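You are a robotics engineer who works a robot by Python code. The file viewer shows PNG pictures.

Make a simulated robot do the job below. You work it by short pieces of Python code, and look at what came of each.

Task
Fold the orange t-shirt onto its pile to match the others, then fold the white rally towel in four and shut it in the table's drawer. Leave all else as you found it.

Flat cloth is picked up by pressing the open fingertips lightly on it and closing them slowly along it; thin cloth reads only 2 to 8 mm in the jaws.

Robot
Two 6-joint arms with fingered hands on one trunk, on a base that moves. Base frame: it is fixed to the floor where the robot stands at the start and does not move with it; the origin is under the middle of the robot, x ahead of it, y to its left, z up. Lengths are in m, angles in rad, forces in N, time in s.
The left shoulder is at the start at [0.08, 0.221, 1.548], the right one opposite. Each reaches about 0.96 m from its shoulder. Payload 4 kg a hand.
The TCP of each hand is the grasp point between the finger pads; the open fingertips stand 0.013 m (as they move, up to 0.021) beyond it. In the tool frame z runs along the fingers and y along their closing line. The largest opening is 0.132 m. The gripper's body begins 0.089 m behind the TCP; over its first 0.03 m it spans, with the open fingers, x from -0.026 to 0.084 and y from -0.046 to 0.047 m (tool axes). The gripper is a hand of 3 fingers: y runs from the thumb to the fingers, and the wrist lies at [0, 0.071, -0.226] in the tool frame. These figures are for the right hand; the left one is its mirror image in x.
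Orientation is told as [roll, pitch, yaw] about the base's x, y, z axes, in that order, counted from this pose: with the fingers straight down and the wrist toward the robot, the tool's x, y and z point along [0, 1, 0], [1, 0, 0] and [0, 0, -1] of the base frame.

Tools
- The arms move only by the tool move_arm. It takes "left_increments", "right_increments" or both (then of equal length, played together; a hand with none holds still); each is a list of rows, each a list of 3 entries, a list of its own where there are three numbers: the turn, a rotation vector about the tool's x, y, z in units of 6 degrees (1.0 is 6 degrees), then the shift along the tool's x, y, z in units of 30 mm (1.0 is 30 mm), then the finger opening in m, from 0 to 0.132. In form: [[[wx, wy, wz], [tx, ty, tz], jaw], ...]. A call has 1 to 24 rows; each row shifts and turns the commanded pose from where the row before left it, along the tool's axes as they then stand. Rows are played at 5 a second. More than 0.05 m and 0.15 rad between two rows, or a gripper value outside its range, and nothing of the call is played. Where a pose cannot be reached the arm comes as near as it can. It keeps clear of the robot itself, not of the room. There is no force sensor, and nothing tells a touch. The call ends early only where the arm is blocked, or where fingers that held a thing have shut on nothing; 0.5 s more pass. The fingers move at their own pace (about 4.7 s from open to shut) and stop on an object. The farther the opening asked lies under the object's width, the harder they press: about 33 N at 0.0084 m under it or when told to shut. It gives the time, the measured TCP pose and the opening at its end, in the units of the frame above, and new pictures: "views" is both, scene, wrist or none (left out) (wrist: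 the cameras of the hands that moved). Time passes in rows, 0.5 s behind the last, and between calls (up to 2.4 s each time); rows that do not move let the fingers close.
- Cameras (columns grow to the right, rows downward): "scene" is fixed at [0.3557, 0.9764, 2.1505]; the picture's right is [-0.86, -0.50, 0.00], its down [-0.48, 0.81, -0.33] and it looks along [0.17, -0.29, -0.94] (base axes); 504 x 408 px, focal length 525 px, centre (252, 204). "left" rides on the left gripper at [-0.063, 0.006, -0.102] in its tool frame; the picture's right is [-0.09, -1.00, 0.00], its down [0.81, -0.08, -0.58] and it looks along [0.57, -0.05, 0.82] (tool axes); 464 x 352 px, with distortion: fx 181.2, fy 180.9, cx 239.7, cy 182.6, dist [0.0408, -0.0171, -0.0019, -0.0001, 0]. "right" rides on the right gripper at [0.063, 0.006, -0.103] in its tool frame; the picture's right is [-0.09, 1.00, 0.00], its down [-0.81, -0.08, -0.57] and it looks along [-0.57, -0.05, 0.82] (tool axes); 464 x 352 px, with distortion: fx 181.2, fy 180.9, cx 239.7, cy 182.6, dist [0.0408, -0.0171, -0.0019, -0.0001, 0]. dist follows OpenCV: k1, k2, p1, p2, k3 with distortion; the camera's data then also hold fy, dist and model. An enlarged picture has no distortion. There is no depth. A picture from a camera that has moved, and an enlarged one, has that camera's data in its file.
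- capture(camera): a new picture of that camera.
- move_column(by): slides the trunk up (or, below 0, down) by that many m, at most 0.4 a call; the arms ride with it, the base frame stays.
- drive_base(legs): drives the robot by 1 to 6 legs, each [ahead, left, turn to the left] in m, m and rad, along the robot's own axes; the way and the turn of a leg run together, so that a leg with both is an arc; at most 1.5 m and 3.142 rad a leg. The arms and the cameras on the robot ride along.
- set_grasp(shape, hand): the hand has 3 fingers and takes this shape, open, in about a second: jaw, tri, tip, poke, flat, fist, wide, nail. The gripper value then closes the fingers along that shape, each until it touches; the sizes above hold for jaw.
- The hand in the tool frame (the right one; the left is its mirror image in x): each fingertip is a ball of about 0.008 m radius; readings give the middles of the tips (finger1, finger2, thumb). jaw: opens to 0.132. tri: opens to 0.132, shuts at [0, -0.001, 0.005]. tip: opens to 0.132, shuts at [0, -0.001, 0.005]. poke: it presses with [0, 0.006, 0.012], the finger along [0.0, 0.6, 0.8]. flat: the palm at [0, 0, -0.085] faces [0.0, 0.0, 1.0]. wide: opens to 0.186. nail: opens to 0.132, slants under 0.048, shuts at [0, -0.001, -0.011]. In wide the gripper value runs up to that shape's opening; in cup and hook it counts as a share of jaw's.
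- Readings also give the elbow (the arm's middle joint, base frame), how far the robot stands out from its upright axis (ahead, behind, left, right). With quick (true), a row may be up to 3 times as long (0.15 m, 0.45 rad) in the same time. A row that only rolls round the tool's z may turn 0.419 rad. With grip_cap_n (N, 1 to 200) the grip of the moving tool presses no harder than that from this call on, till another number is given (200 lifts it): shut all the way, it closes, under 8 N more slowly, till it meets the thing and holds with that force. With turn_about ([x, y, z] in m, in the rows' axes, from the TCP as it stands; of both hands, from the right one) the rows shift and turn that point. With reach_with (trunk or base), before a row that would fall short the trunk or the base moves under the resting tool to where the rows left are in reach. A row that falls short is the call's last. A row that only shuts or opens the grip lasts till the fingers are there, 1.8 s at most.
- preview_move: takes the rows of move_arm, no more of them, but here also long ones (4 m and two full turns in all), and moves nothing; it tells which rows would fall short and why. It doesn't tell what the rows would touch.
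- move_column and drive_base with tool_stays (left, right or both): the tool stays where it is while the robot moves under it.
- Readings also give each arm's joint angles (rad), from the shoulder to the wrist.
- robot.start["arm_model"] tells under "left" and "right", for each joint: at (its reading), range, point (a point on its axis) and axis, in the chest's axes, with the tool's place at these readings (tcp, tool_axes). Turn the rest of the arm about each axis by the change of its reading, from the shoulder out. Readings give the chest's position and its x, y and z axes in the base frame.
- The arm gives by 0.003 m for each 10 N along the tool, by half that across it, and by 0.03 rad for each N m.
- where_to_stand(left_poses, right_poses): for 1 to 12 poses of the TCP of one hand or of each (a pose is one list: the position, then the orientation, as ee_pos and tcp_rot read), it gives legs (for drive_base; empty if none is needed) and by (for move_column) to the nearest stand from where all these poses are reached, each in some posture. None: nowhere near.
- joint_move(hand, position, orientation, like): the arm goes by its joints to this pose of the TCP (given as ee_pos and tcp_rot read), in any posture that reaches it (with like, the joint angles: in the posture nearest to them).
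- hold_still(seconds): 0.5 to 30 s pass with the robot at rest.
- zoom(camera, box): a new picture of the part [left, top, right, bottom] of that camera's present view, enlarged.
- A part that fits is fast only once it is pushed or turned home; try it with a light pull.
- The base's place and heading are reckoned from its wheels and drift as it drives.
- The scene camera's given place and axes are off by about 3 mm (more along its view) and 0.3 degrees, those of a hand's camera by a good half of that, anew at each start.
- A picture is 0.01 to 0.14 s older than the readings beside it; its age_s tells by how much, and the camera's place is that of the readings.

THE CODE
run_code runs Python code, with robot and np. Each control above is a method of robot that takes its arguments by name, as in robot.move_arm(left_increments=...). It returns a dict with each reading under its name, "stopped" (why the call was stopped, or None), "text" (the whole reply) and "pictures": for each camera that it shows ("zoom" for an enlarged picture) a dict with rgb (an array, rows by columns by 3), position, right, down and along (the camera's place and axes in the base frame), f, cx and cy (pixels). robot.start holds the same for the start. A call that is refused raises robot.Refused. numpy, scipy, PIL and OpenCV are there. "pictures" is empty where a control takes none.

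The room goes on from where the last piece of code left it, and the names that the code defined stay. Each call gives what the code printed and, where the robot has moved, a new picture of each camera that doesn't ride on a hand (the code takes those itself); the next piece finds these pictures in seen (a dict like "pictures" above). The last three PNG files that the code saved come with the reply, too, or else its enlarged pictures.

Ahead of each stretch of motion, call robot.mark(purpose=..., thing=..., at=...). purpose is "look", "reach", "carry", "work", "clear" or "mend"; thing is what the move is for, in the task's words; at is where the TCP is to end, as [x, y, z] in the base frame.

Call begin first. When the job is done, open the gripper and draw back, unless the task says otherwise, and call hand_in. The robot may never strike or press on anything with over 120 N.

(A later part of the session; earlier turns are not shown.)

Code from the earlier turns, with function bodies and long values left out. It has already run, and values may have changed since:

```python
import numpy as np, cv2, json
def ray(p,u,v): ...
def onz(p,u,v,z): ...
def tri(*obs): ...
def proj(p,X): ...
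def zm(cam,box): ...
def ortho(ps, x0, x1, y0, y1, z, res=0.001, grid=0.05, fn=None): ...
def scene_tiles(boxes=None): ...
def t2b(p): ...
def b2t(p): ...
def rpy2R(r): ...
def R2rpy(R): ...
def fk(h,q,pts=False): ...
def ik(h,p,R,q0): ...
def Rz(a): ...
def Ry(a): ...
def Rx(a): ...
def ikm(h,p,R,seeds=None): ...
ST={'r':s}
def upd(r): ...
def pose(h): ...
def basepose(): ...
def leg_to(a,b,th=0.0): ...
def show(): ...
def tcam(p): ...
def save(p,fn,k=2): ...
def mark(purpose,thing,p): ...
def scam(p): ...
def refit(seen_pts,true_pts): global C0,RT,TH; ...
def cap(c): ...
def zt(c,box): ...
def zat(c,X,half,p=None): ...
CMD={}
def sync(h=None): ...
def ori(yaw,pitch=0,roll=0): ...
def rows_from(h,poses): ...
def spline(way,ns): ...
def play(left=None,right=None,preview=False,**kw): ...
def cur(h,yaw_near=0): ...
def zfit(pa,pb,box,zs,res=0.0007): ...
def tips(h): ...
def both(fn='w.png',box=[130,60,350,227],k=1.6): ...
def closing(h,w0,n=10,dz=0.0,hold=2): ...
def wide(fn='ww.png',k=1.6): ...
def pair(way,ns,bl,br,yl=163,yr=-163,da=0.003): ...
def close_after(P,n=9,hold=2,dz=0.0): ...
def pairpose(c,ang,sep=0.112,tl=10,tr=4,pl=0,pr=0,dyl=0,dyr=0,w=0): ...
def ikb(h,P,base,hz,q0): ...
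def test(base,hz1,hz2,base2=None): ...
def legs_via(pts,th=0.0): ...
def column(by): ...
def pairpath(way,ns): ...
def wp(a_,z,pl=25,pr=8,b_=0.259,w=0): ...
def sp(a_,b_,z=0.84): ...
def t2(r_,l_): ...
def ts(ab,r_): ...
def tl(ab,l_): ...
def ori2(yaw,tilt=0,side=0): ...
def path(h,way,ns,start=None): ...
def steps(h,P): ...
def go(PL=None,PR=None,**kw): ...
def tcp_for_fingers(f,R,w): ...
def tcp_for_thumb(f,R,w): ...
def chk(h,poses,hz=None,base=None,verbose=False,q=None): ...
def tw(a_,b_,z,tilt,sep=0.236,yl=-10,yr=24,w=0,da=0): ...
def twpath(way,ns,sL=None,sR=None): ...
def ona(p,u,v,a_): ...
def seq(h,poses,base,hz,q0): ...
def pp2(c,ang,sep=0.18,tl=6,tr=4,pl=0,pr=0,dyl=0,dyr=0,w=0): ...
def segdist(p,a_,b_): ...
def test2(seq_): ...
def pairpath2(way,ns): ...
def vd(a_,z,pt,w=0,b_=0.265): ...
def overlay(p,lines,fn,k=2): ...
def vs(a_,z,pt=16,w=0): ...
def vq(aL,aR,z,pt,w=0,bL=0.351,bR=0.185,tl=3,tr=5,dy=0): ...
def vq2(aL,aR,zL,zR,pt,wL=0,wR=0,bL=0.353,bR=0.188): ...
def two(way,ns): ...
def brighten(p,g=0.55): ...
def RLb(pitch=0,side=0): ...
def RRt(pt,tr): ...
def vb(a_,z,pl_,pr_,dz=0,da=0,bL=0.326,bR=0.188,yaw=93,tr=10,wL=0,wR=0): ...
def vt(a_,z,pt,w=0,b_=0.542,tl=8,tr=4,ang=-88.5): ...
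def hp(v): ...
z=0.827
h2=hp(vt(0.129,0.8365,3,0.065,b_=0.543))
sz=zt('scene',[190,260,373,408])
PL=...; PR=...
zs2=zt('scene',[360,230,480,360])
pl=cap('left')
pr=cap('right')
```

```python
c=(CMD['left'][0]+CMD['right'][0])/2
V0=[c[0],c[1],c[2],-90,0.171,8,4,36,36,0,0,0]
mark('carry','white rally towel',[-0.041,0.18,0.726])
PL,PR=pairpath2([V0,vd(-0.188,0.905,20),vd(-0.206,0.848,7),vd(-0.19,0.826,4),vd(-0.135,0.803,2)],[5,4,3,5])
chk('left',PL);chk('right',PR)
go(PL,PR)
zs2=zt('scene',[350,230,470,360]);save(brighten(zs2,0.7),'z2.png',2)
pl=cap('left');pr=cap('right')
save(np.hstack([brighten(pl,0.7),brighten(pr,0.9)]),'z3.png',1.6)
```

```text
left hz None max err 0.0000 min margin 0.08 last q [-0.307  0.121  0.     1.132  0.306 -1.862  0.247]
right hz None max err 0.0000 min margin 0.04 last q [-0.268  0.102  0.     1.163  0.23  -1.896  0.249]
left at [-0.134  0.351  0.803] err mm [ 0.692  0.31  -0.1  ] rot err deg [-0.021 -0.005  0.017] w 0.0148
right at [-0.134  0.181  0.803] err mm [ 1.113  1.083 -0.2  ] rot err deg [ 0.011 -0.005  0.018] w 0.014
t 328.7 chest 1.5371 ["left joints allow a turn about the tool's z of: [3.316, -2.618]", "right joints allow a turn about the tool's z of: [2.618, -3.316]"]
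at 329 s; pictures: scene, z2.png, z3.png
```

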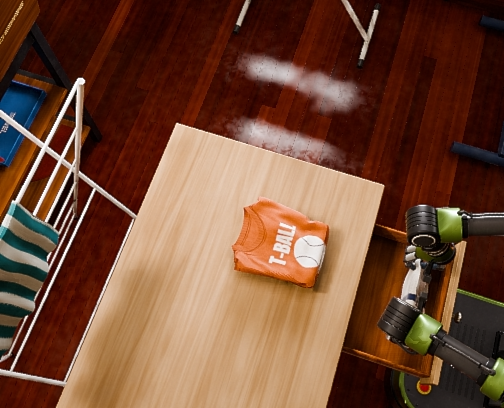

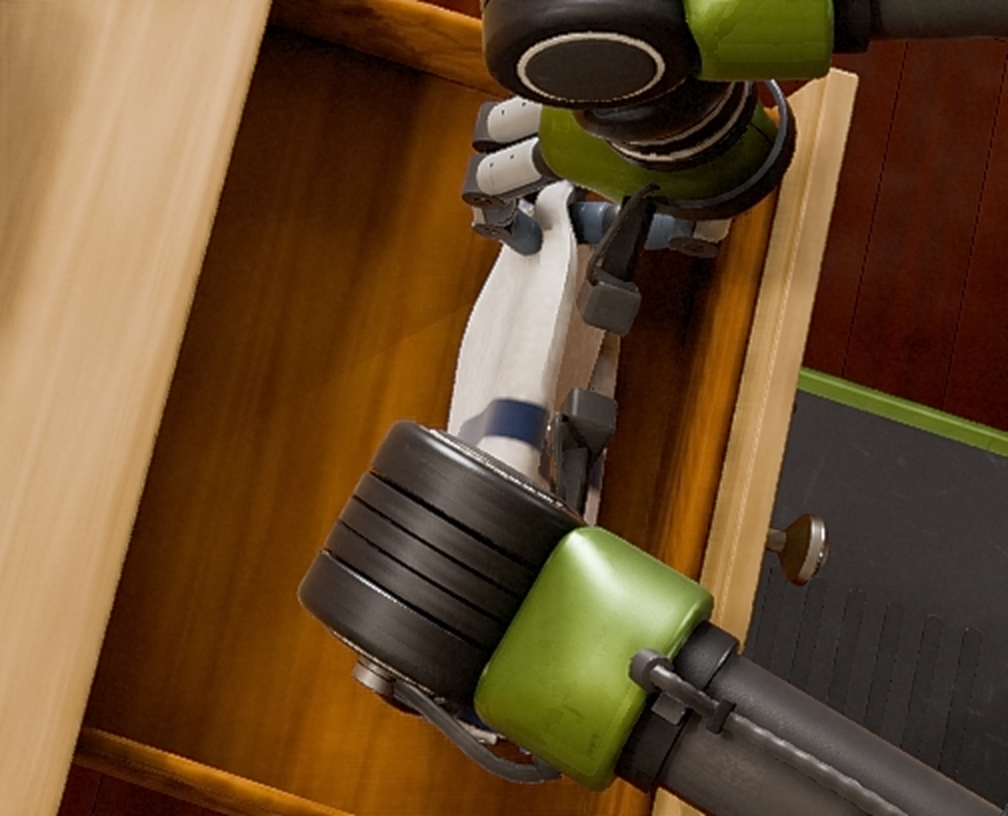

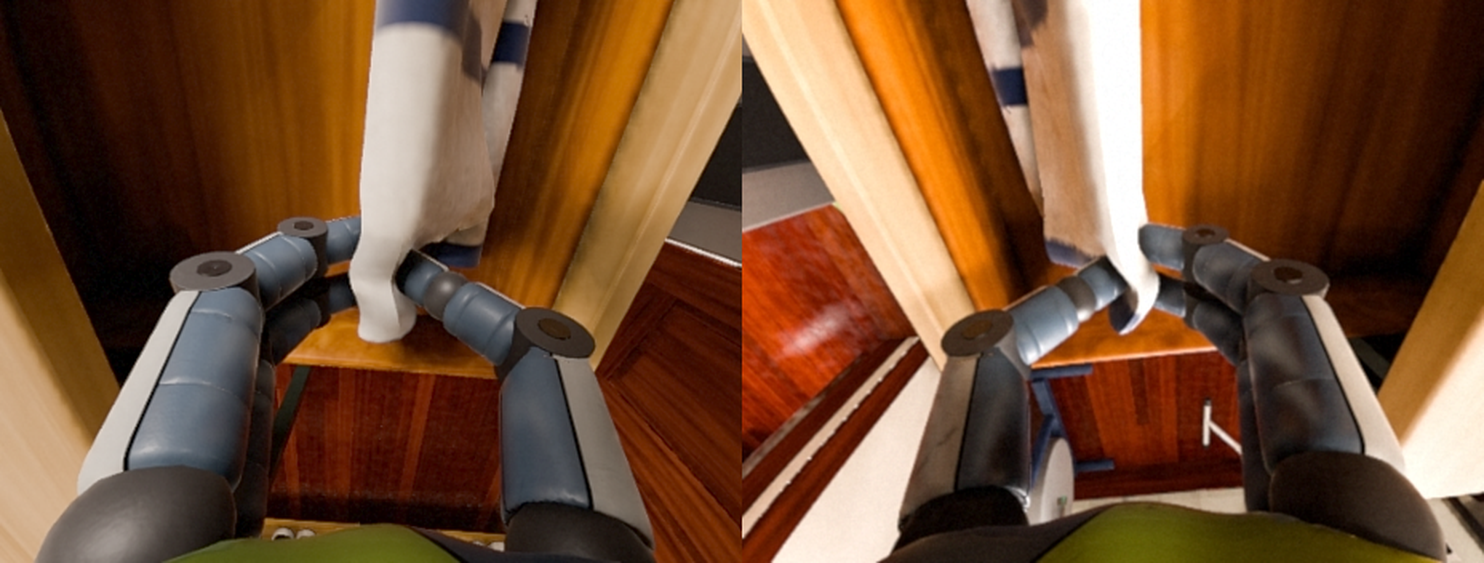

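```python
zl=zt('left',[220,0,380,200]);save(brighten(zl,0.7),'z1.png',2.2)
zr=zt('right',[120,0,280,200]);save(brighten(zr,0.8),'z2.png',2.2)
zs=zt('scene',[385,325,430,360]);save(brighten(zs,0.7),'z3.png',2)
print('lower',[onz(pl,u/1.6,v/1.6,0.703) for u,v in [(533,20),(515,130),(479,262)]],[onz(pr,u/1.6-464,v/1.6,0.703) for u,v in [(975,30),(1005,105),(1035,210)]])
for z in (0.71,0.72,0.73):print(z,'upper',[onz(pl,u/1.6,v/1.6,z) for u,v in [(505,10),(483,110),(494,200)]],[onz(pr,u/1.6-464,v/1.6,z) for u,v in [(1010,10),(1028,100),(1046,240)]])
```

```text
lower [array([-0.202,  0.238,  0.703]), array([-0.208,  0.289,  0.703]), array([-0.208,  0.376,  0.703])] [array([-0.201,  0.28 ,  0.703]), array([-0.196,  0.247,  0.703]), array([-0.194,  0.186,  0.703])]
0.71 upper [array([-0.184,  0.237,  0.71 ]), array([-0.184,  0.281,  0.71 ]), array([-0.204,  0.33 ,  0.71 ])] [array([-0.179,  0.285,  0.71 ]), array([-0.18 ,  0.248,  0.71 ]), array([-0.19 ,  0.166,  0.71 ])]
0.72 upper [array([-0.182,  0.241,  0.72 ]), array([-0.182,  0.282,  0.72 ]), array([-0.201,  0.328,  0.72 ])] [array([-0.176,  0.282,  0.72 ]), array([-0.177,  0.247,  0.72 ]), array([-0.187,  0.169,  0.72 ])]
0.73 upper [array([-0.179,  0.244,  0.73 ]), array([-0.179,  0.283,  0.73 ]), array([-0.197,  0.327,  0.73 ])] [array([-0.174,  0.28 ,  0.73 ]), array([-0.175,  0.247,  0.73 ]), array([-0.184,  0.173,  0.73 ])]
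at 329 s; pictures: z1.png, z2.png, z3.png
```

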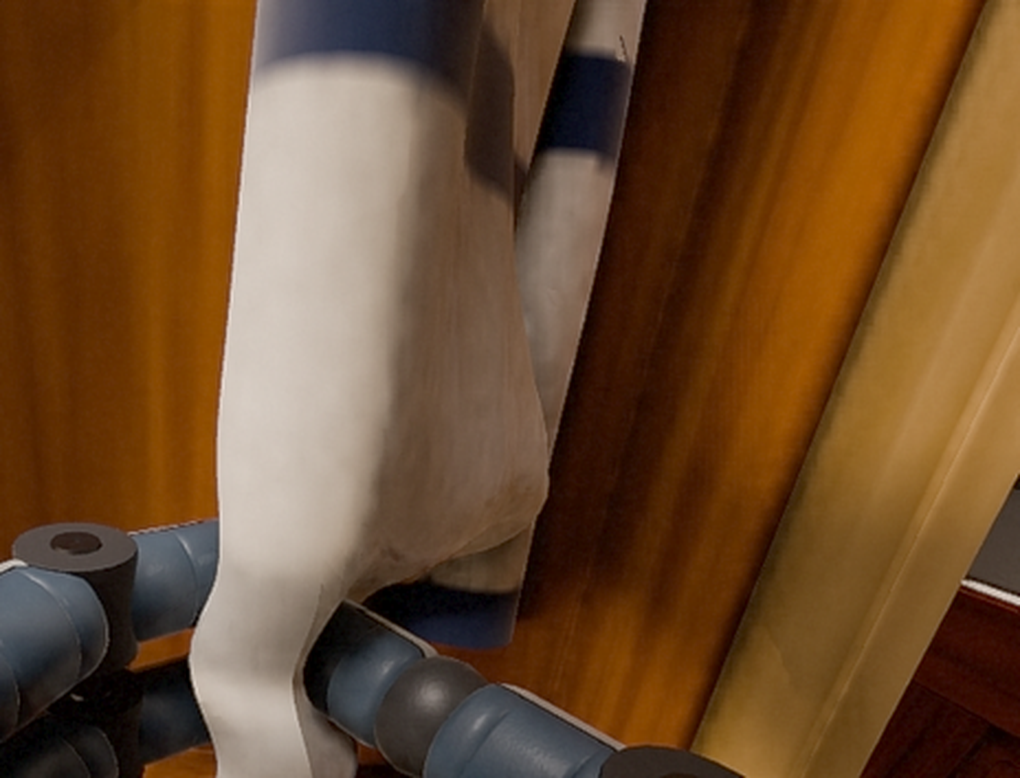

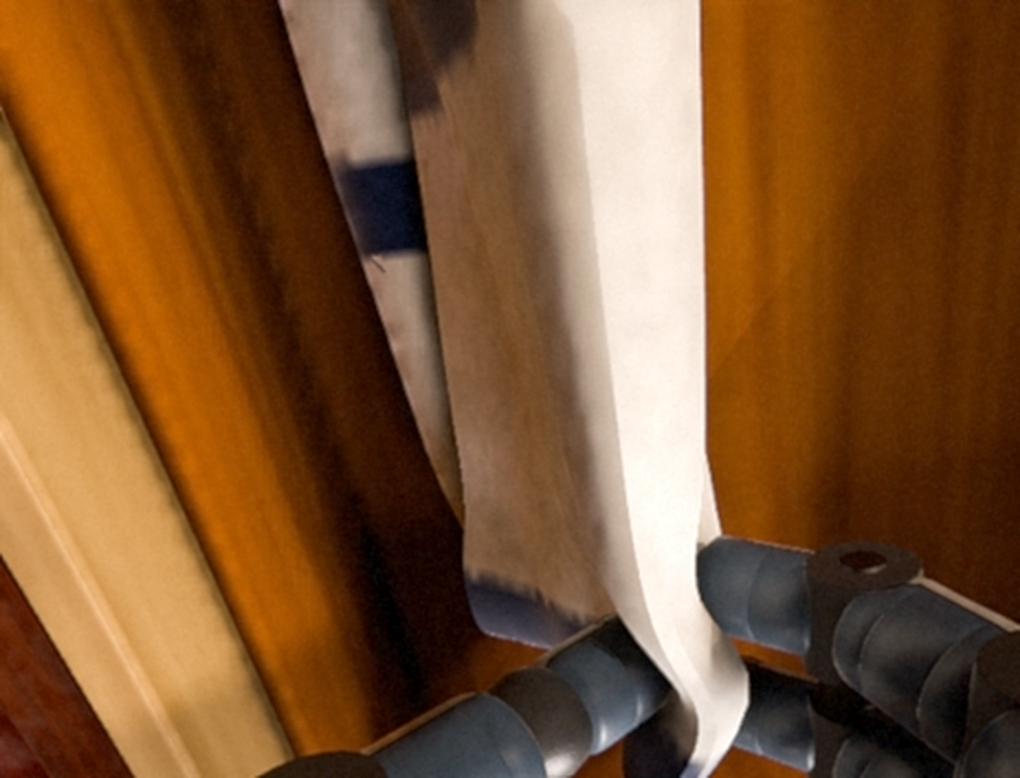

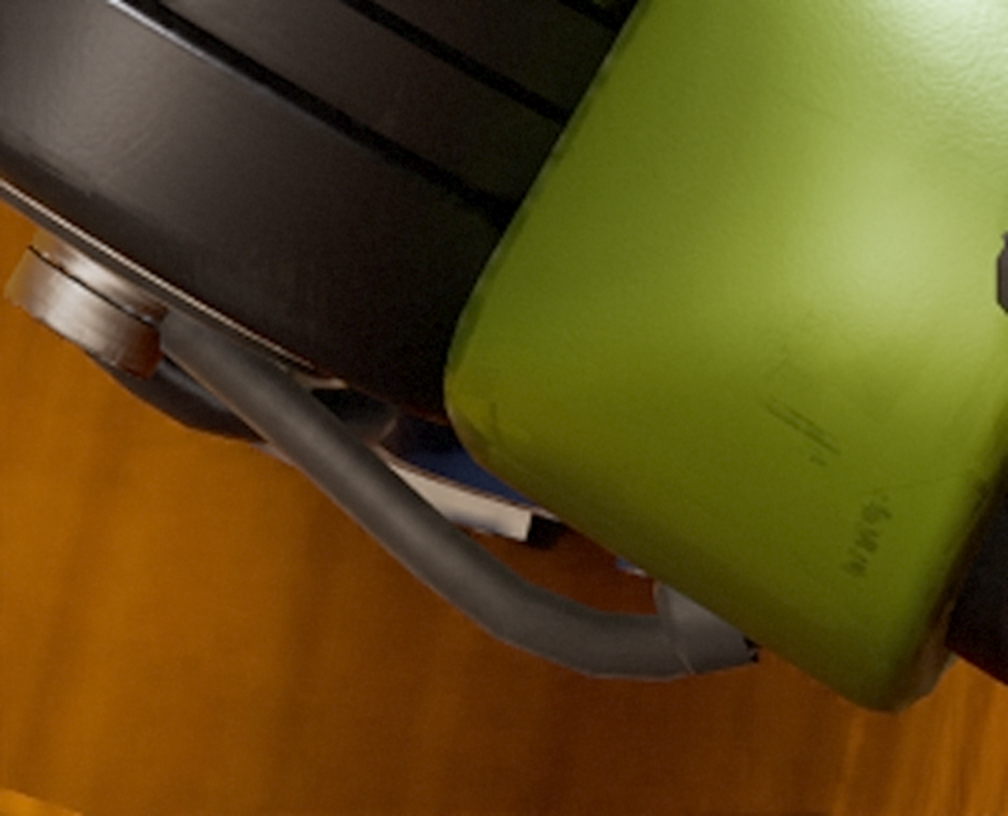

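```python
print(onz(zs,528/2,540/2,0.698))
PL,PR=pairpath2([vd(-0.135,0.803,2),vd(-0.113,0.78,6),vd(-0.078,0.755,17)],[4,4])
go(PL,PR)
zs2=zt('scene',[340,245,440,355]);save(brighten(zs2,0.7),'z2.png',2)
pl=cap('left');pr=cap('right')
save(np.hstack([brighten(pl,0.7),brighten(pr,0.9)]),'z3.png',1.6)
```

```text
[-0.187  0.38   0.698]
left at [-0.077  0.351  0.754] err mm [ 0.717  0.487 -0.5  ] rot err deg [0.089 0.327 0.045] w 0.0144
right at [-0.077  0.18   0.755] err mm [ 1.001  0.676 -0.3  ] rot err deg [0.01  0.212 0.021] w 0.014
t 331.1 chest 1.537 ["left joints allow a turn about the tool's z of: [3.316, -2.618]", "right joints allow a turn about the tool's z of: [2.618, -3.316]"]
at 331 s; pictures: scene, z2.png, z3.png
```

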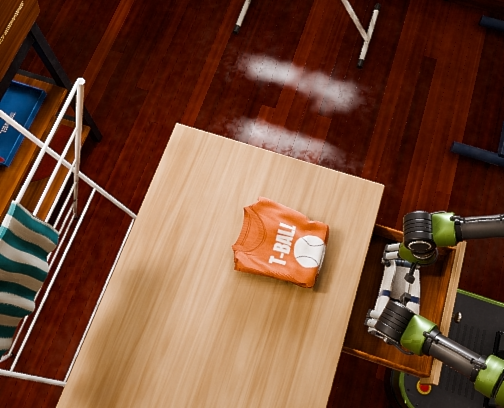

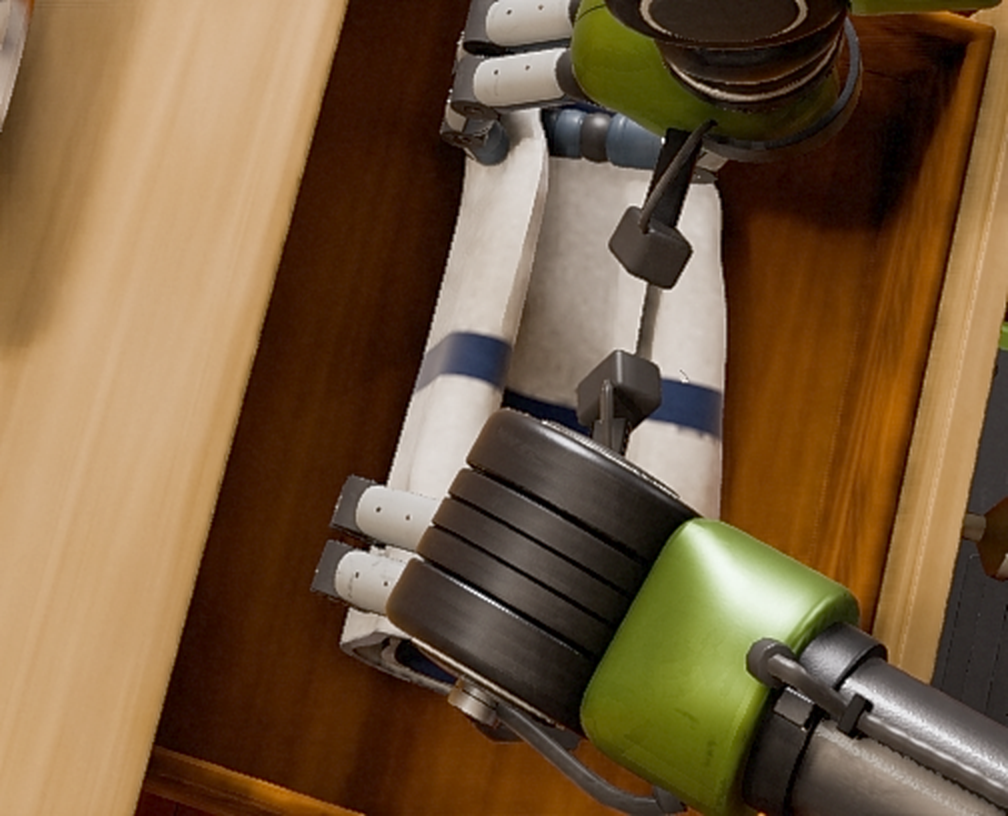

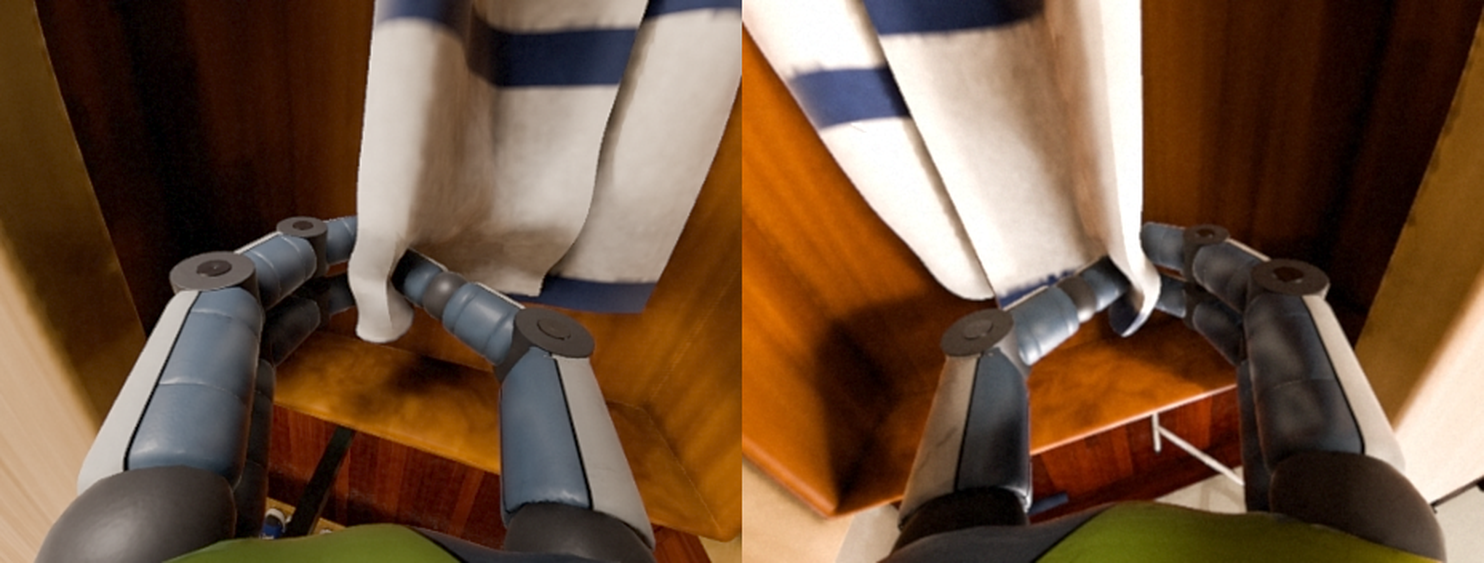

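```python
def edges():
    global pl,pr,zs2
    pl=cap('left');pr=cap('right');zs2=zt('scene',[340,245,440,355])
    save(brighten(zs2,0.7),'z2.png',2);save(np.hstack([brighten(pl,0.7),brighten(pr,0.9)]),'z3.png',1.6)
print('L3',[onz(pl,u/1.6,v/1.6,0.704) for u,v in [(740,85),(645,312)]],[onz(pr,u/1.6-464,v/1.6,0.706) for u,v in [(790,80),(920,255),(970,298)]])
print('top',[onz(pl,u/1.6,v/1.6,0.712) for u,v in [(630,60),(598,170),(540,295)]],[onz(pr,u/1.6-464,v/1.6,0.714) for u,v in [(880,35),(940,180),(998,300)]])
PL,PR=pairpath2([vd(-0.078,0.755,17),vd(-0.096,0.75,19),vd(-0.104,0.738,22)],[3,3])
go(PL,PR)
edges()
```

```text
L3 [array([-0.189,  0.273,  0.704]), array([-0.199,  0.366,  0.704])] [array([-0.177,  0.257,  0.706]), array([-0.164,  0.188,  0.706]), array([-0.152,  0.16 ,  0.706])]
top [array([-0.149,  0.27 ,  0.712]), array([-0.152,  0.305,  0.712]), array([-0.149,  0.364,  0.712])] [array([-0.141,  0.265,  0.714]), array([-0.141,  0.22 ,  0.714]), array([-0.137,  0.16 ,  0.714])]
left at [-0.103  0.351  0.738] err mm [1.121 0.798 0.2  ] rot err deg [-0.073  0.113  0.16 ] w 0.0144
right at [-0.102  0.18   0.739] err mm [1.6   0.941 0.6  ] rot err deg [-0.203  0.113 -0.178] w 0.014
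t 332.7 chest 1.5371 ["left joints allow a turn about the tool's z of: [3.316, -2.443]", "right joints allow a turn about the tool's z of: [2.443, -3.316]"]
at 333 s; pictures: scene, z2.png, z3.png
```

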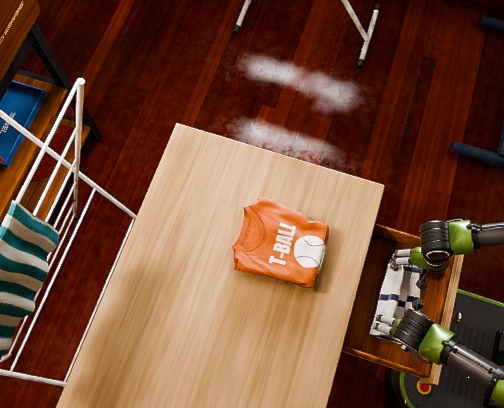

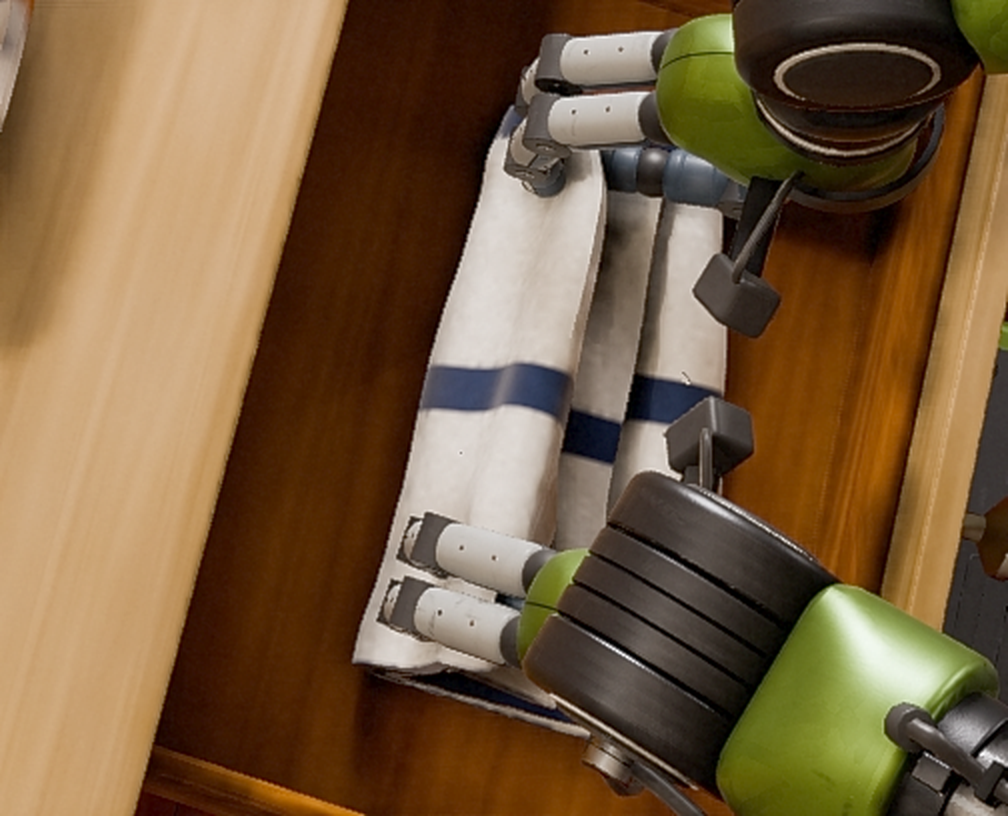

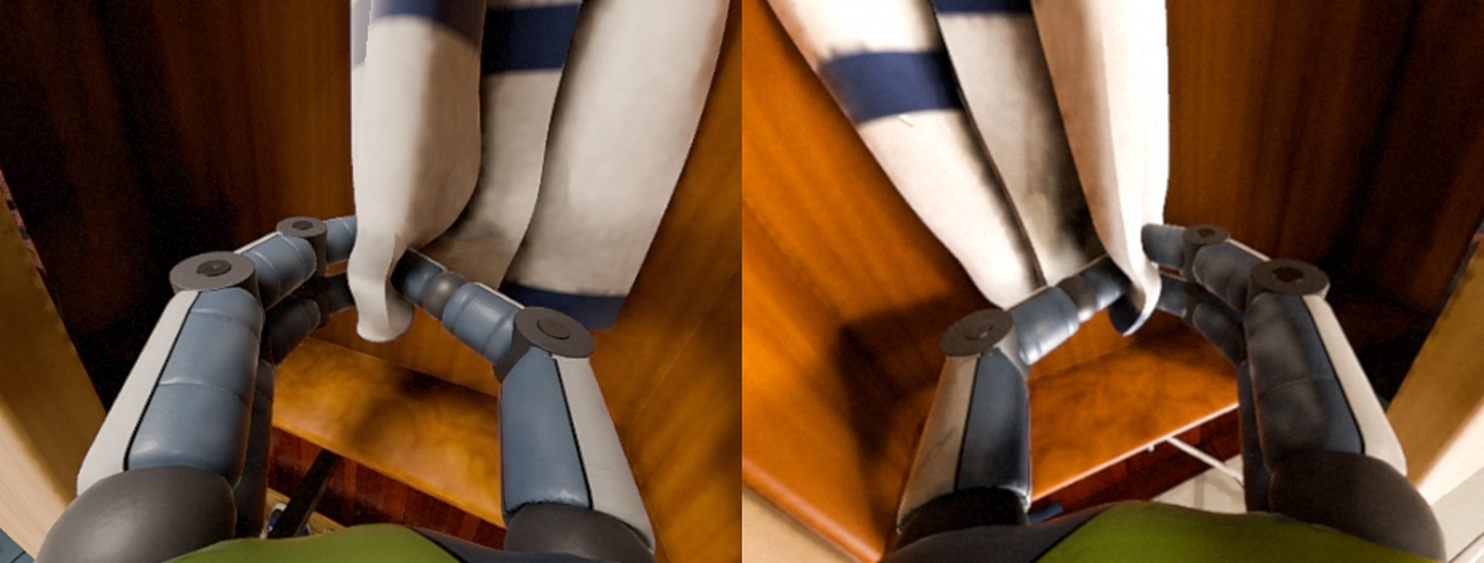

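```python
mark('mend','white rally towel',[-0.136,0.18,0.806])
PL,PR=pairpath2([vd(-0.104,0.738,22),vd(-0.108,0.778,12),vd(-0.125,0.81,5),vd(-0.138,0.808,3)],[3,3,2])
go(PL,PR)
edges()
```

```text
left at [-0.137  0.352  0.808] err mm [ 1.085  1.019 -0.1  ] rot err deg [-0.021 -0.094  0.017] w 0.0144
right at [-0.136  0.181  0.808] err mm [ 1.639  1.042 -0.   ] rot err deg [ 0.011 -0.209  0.076] w 0.014
t 334.7 chest 1.5371 ["left joints allow a turn about the tool's z of: [3.316, -2.618]", "right joints allow a turn about the tool's z of: [2.618, -3.316]"]
at 335 s; pictures: scene, z2.png, z3.png
```

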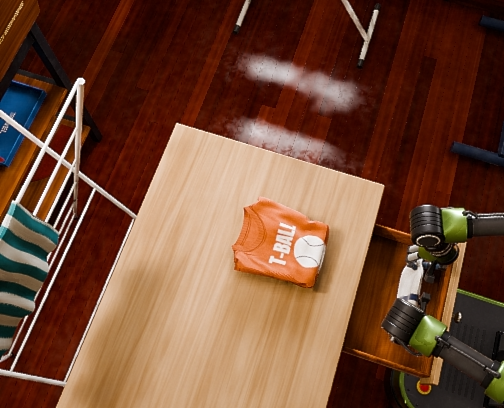

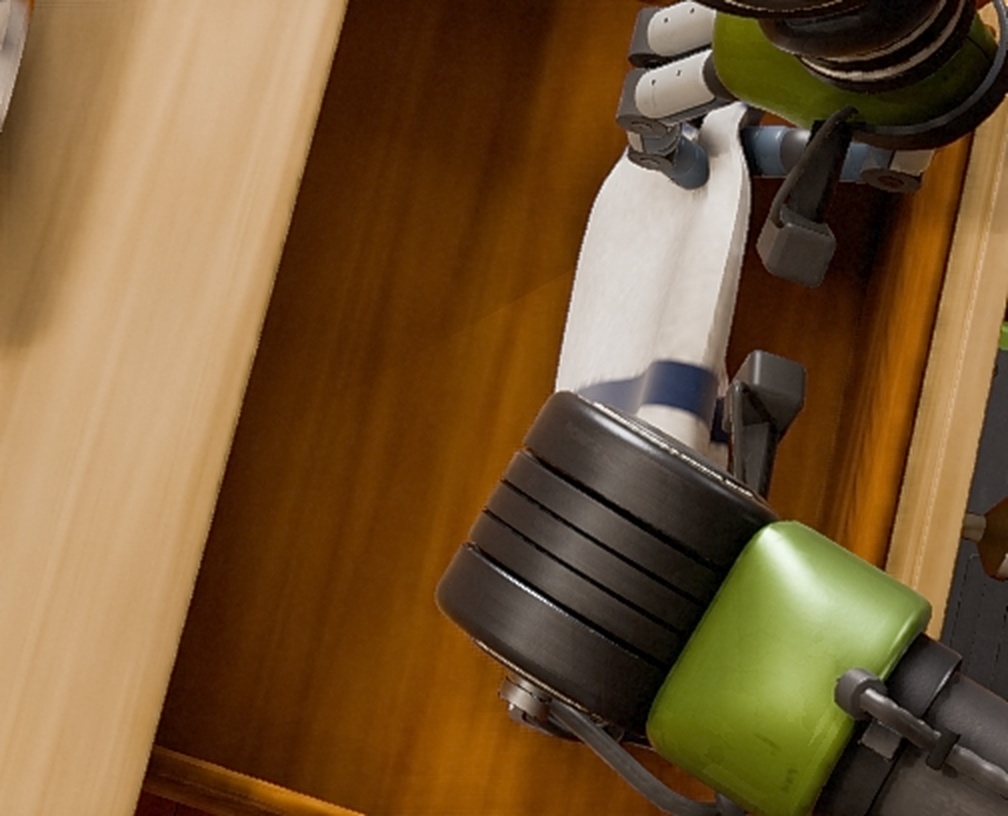

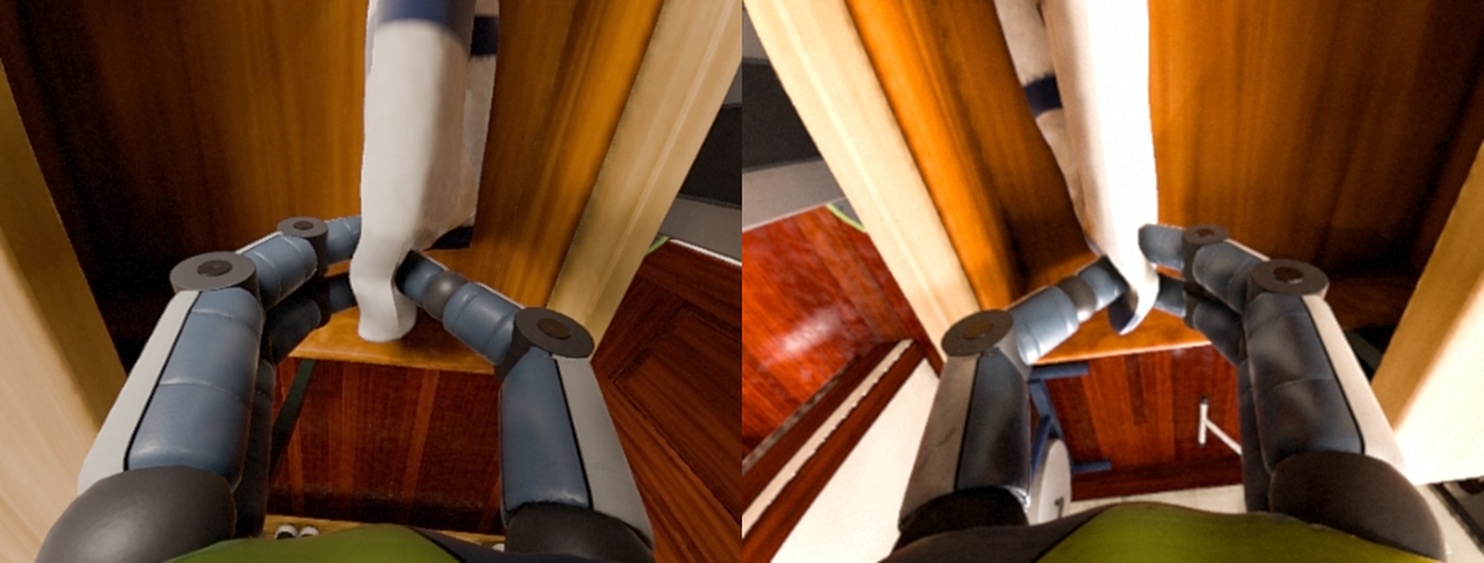

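```python
zl=zt('left',[220,0,360,190]);save(brighten(zl,0.7),'z1.png',2.2)
zr=zt('right',[130,0,280,190]);save(brighten(zr,0.9),'z2.png',2.2)
print('L3',[onz(pl,u/1.6,v/1.6,0.704) for u,v in [(499,35),(485,150),(470,246)]],[onz(pr,u/1.6-464,v/1.6,0.706) for u,v in [(1000,20),(1030,105),(1070,200)]])
```

```text
L3 [array([-0.187,  0.245,  0.704]), array([-0.194,  0.302,  0.704]), array([-0.2  ,  0.366,  0.704])] [array([-0.188,  0.283,  0.706]), array([-0.182,  0.246,  0.706]), array([-0.169,  0.19 ,  0.706])]
at 335 s; pictures: z1.png, z2.png
```

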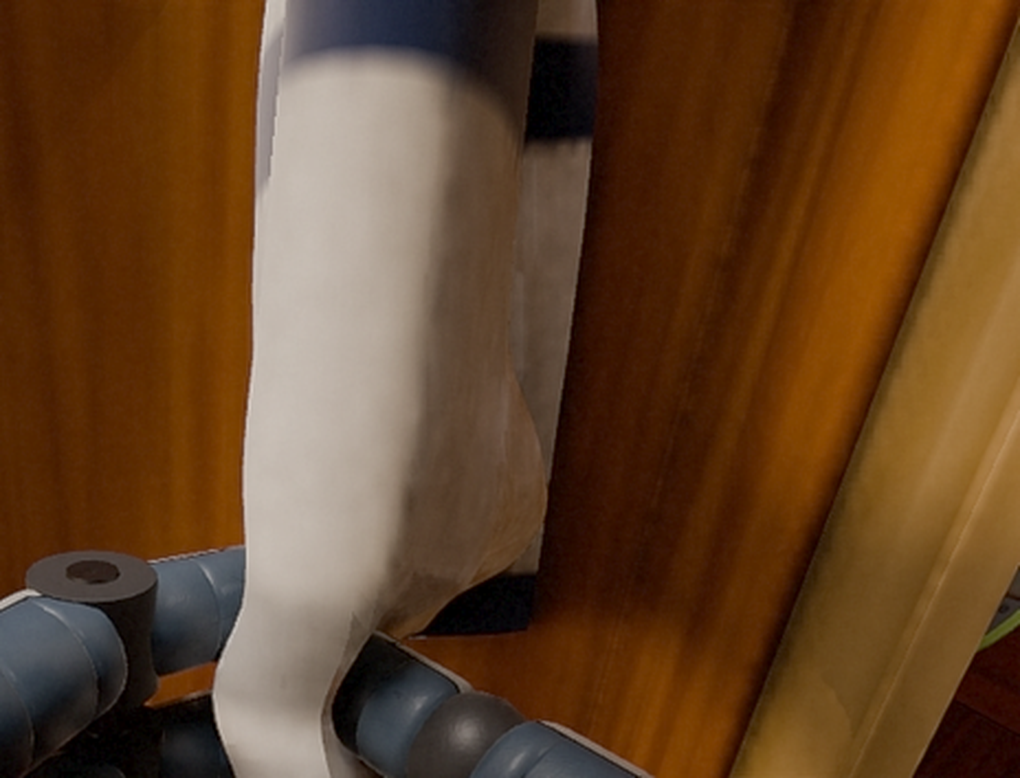

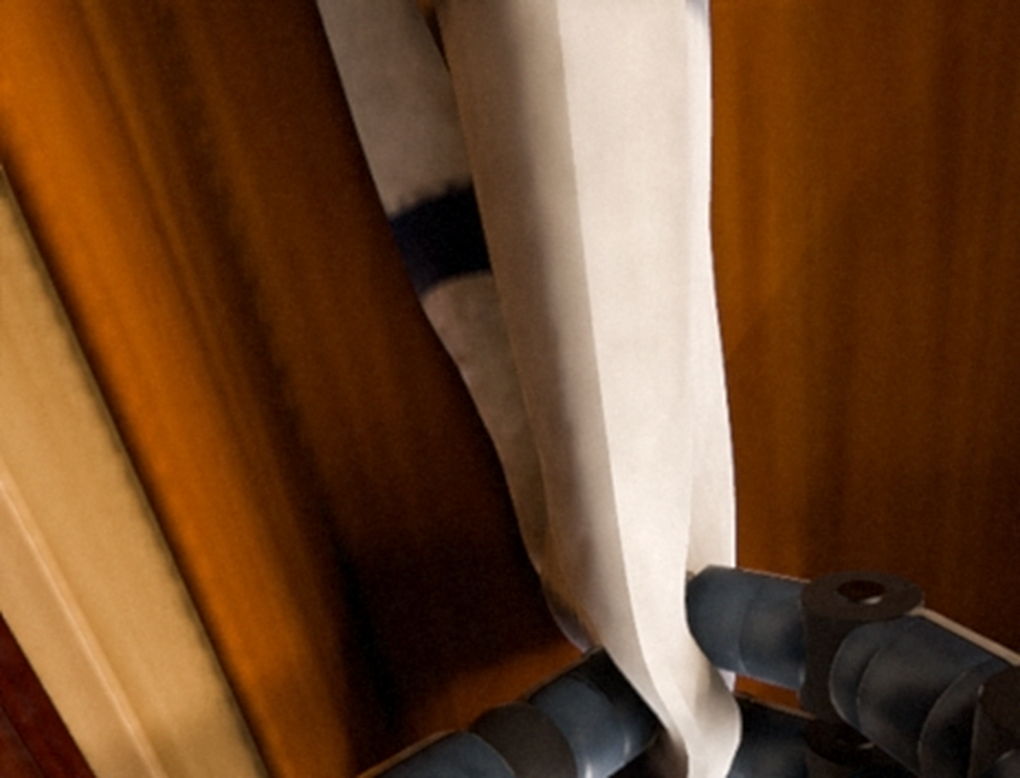

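```python
def vk(a_,z,pt,w=0,ang=-87):return [a_,0.265,z,ang,0.171,8,4,pt,pt,0,0,w]
print([x[0] for x in hp(vk(-0.158,0.808,2))])
PL,PR=pairpath2([vd(-0.138,0.808,3),vk(-0.158,0.809,2),vk(-0.157,0.797,1),vk(-0.145,0.782,3)],[3,2,3])
chk('left',PL);chk('right',PR)
go(PL,PR)
edges()
zl=zt('left',[220,0,380,200]);save(brighten(zl,0.7),'z1.png',2.2)
```

```text
[array([-0.162,  0.35 ,  0.808]), array([-0.154,  0.18 ,  0.808])]
left hz None max err 0.0000 min margin 0.13 last q [-0.321  0.085  0.     1.116  0.331 -1.776  0.287]
right hz None max err 0.0000 min margin 0.07 last q [-0.281  0.101  0.     1.102  0.198 -1.824  0.193]
left at [-0.149  0.351  0.782] err mm [ 0.971  0.754 -0.1  ] rot err deg [-0.202  0.183 -0.299] w 0.0144
right at [-0.14   0.181  0.782] err mm [ 0.837  1.186 -0.3  ] rot err deg [-0.222  0.067 -0.128] w 0.014
t 336.8 chest 1.537 ["left joints allow a turn about the tool's z of: [3.316, -2.443]", "right joints allow a turn about the tool's z of: [2.618, -3.142]"]
at 337 s; pictures: scene, z2.png, z3.png, z1.png
```

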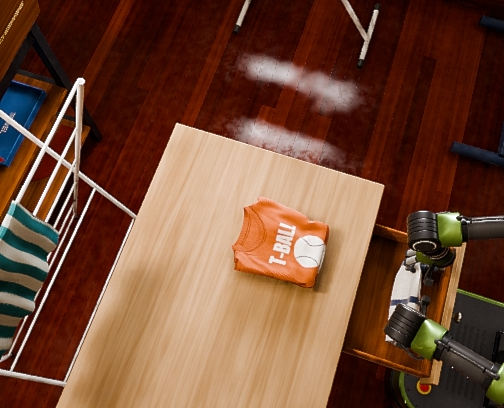

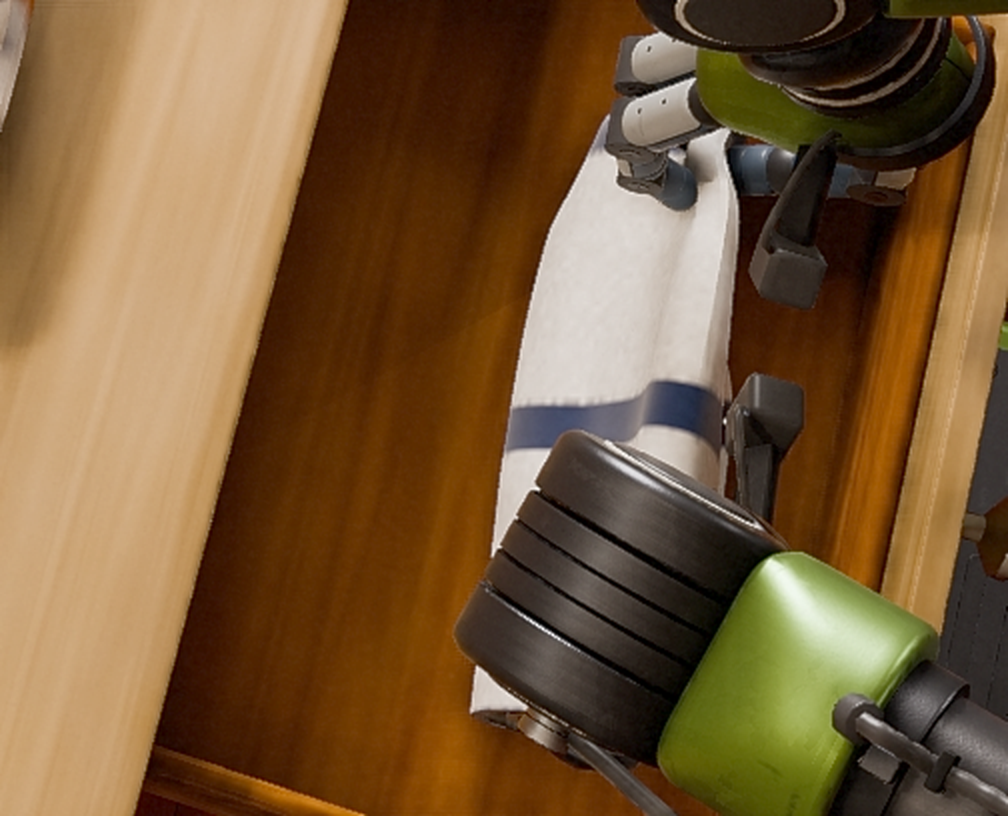

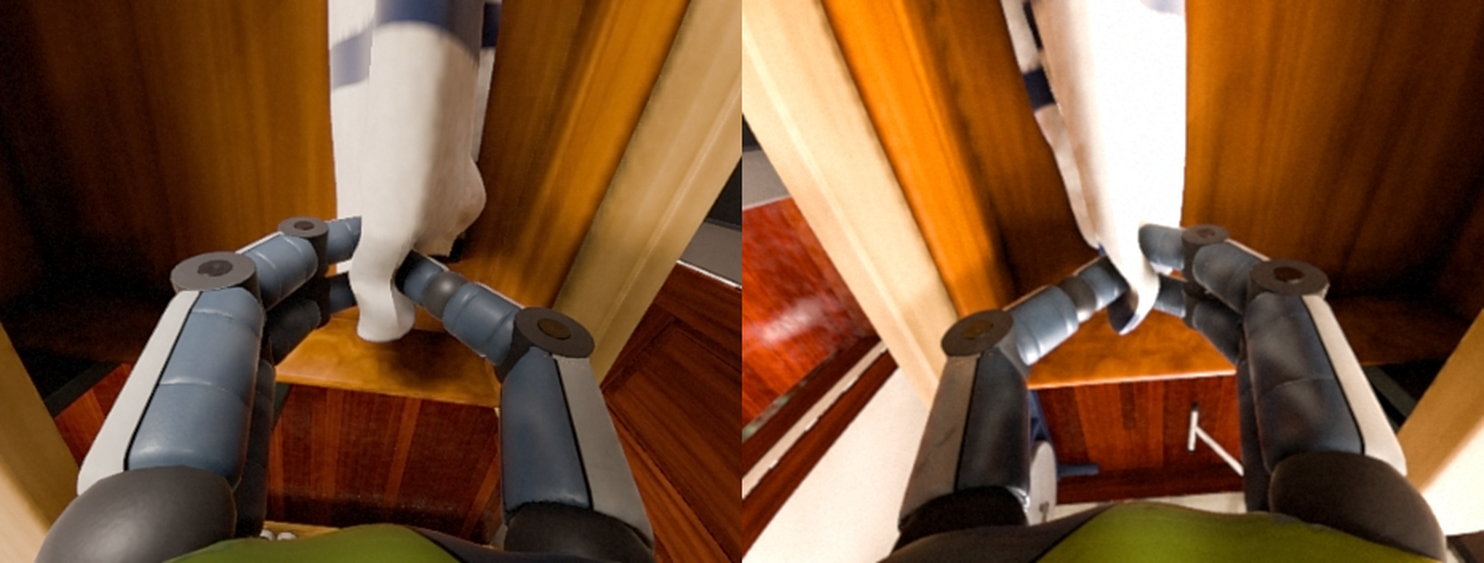

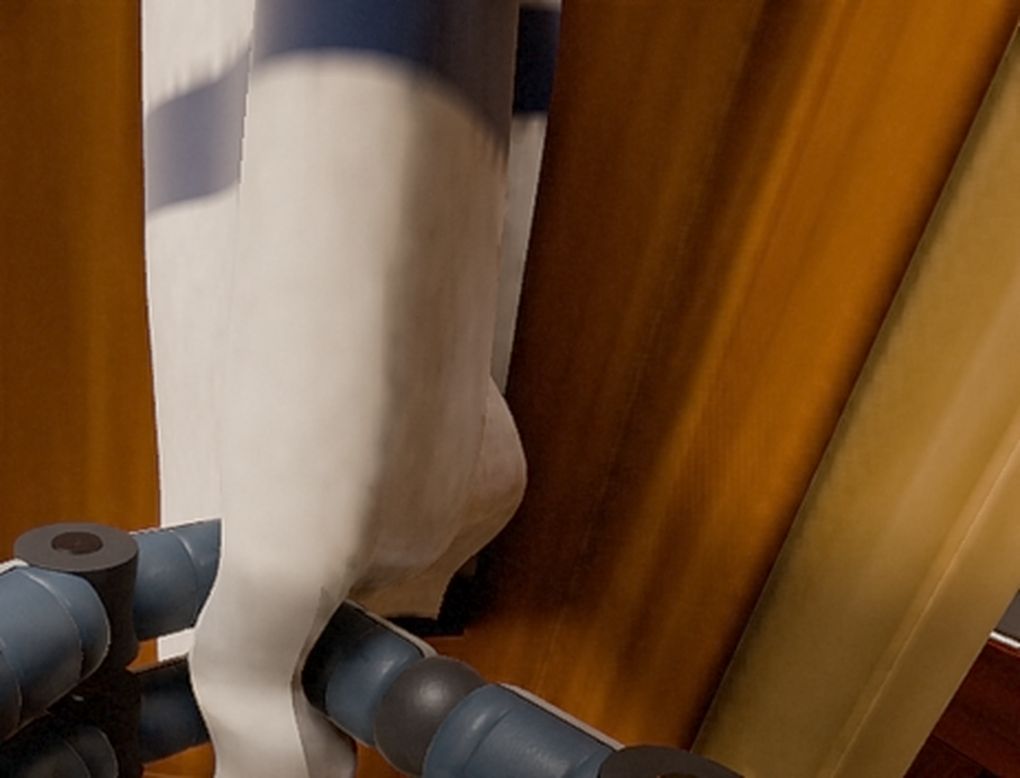

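```python
mark('carry','white rally towel',[-0.10,0.18,0.73])
PL,PR=pairpath2([vk(-0.145,0.782,3),vk(-0.125,0.768,7),vk(-0.106,0.745,14)],[3,4])
go(PL,PR)
edges()
```

```text
left at [-0.109  0.351  0.745] err mm [ 1.097  0.785 -0.2  ] rot err deg [-0.025  0.076 -0.122] w 0.0144
right at [-0.1    0.181  0.745] err mm [ 1.232  1.052 -0.2  ] rot err deg [ 0.062  0.08  -0.215] w 0.014
t 338.9 chest 1.537 ["left joints allow a turn about the tool's z of: [3.491, -2.618]", "right joints allow a turn about the tool's z of: [2.618, -3.316]"]
at 339 s; pictures: scene, z2.png, z3.png
```

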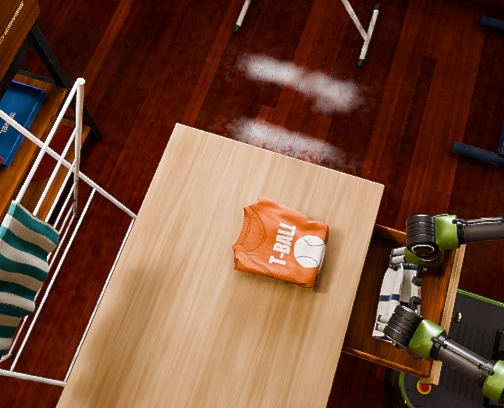

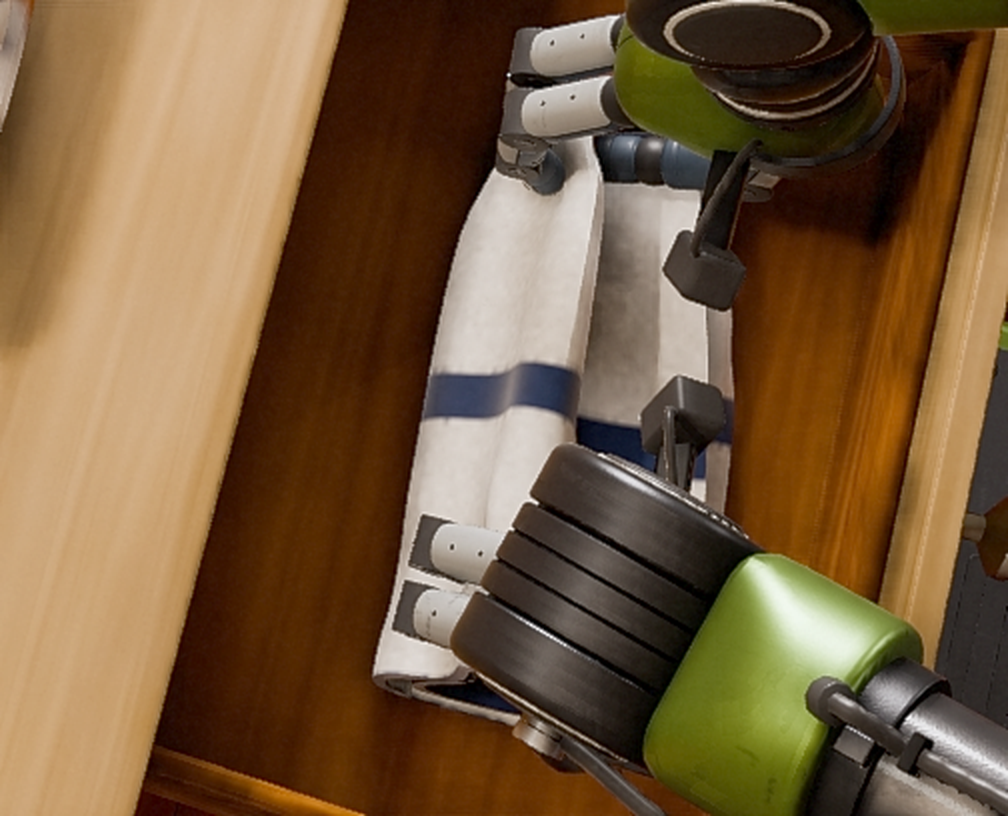

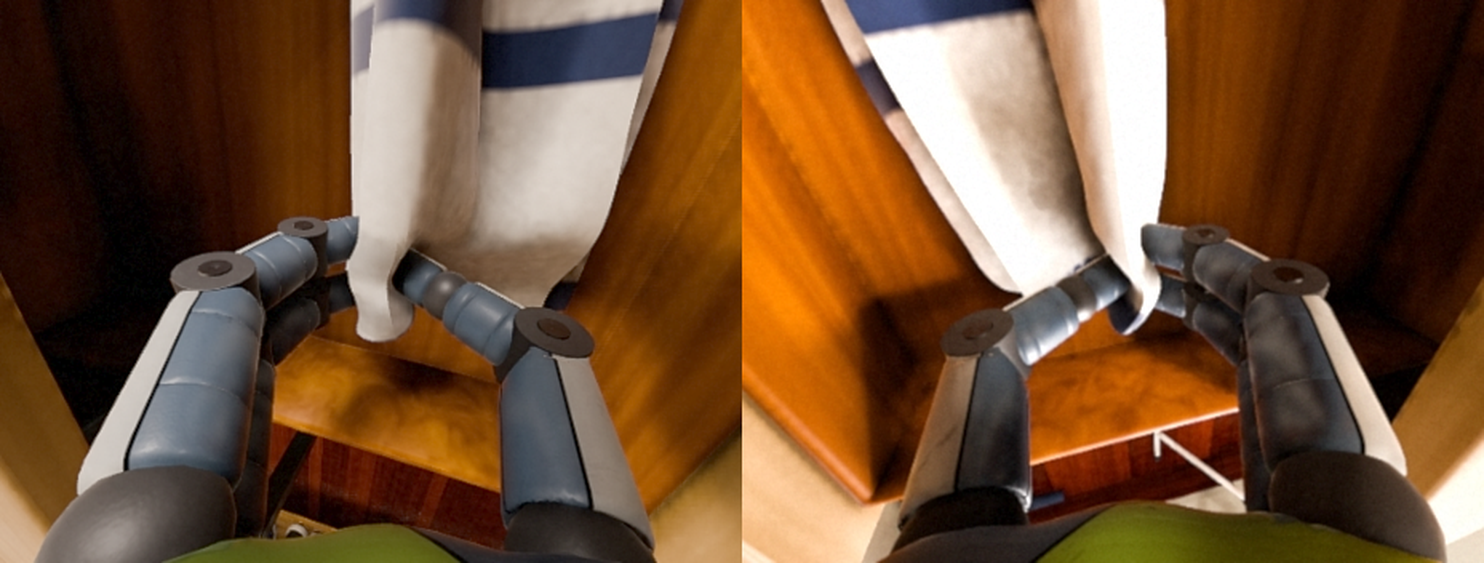

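```python
PL,PR=pairpath2([vk(-0.106,0.745,14),vk(-0.096,0.737,5)],[3])
go(PL,PR)
mark('clear','white rally towel',[-0.11,0.18,0.86])
PL,PR=pairpath2([vk(-0.096,0.737,5,0.014),vk(-0.085,0.74,5,0.03),vk(-0.085,0.785,10,0.032),vk(-0.115,0.86,24,0.032)],[4,3,4])
chk('left',PL);chk('right',PR)
go(PL,PR)
edges()
zs=zt('scene',[355,305,425,360]);save(brighten(zs,0.7),'z1.png',2)
```

```text
left at [-0.1    0.351  0.737] err mm [ 0.968  0.849 -0.4  ] rot err deg [ 0.104 -0.209  0.178] w 0.0144
right at [-0.09   0.181  0.736] err mm [ 1.47   0.928 -0.7  ] rot err deg [ 0.001  0.187 -0.002] w 0.014
t 340.1 chest 1.5371 ["left joints allow a turn about the tool's z of: [3.142, -2.443]", "right joints allow a turn about the tool's z of: [2.618, -3.142]"]
left hz None max err 0.0000 min margin 0.29 last q [-0.387 -0.136  0.     1.617  0.219 -1.694  0.365]
right hz None max err 0.0000 min margin 0.24 last q [-0.316 -0.131  0.     1.618  0.126 -1.744  0.236]
left at [-0.119  0.352  0.859] err mm [ 0.796  1.41  -0.5  ] rot err deg [ 0.184  0.117 -0.033] w 0.0314
right at [-0.109  0.181  0.86 ] err mm [ 1.036  1.242 -0.3  ] rot err deg [0.1   0.285 0.048] w 0.032
t 343.0 chest 1.5371 ["left joints allow a turn about the tool's z of: [3.491, -2.269]", "right joints allow a turn about the tool's z of: [2.618, -3.316]"]
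at 343 s; pictures: scene, z2.png, z3.png, z1.png
```

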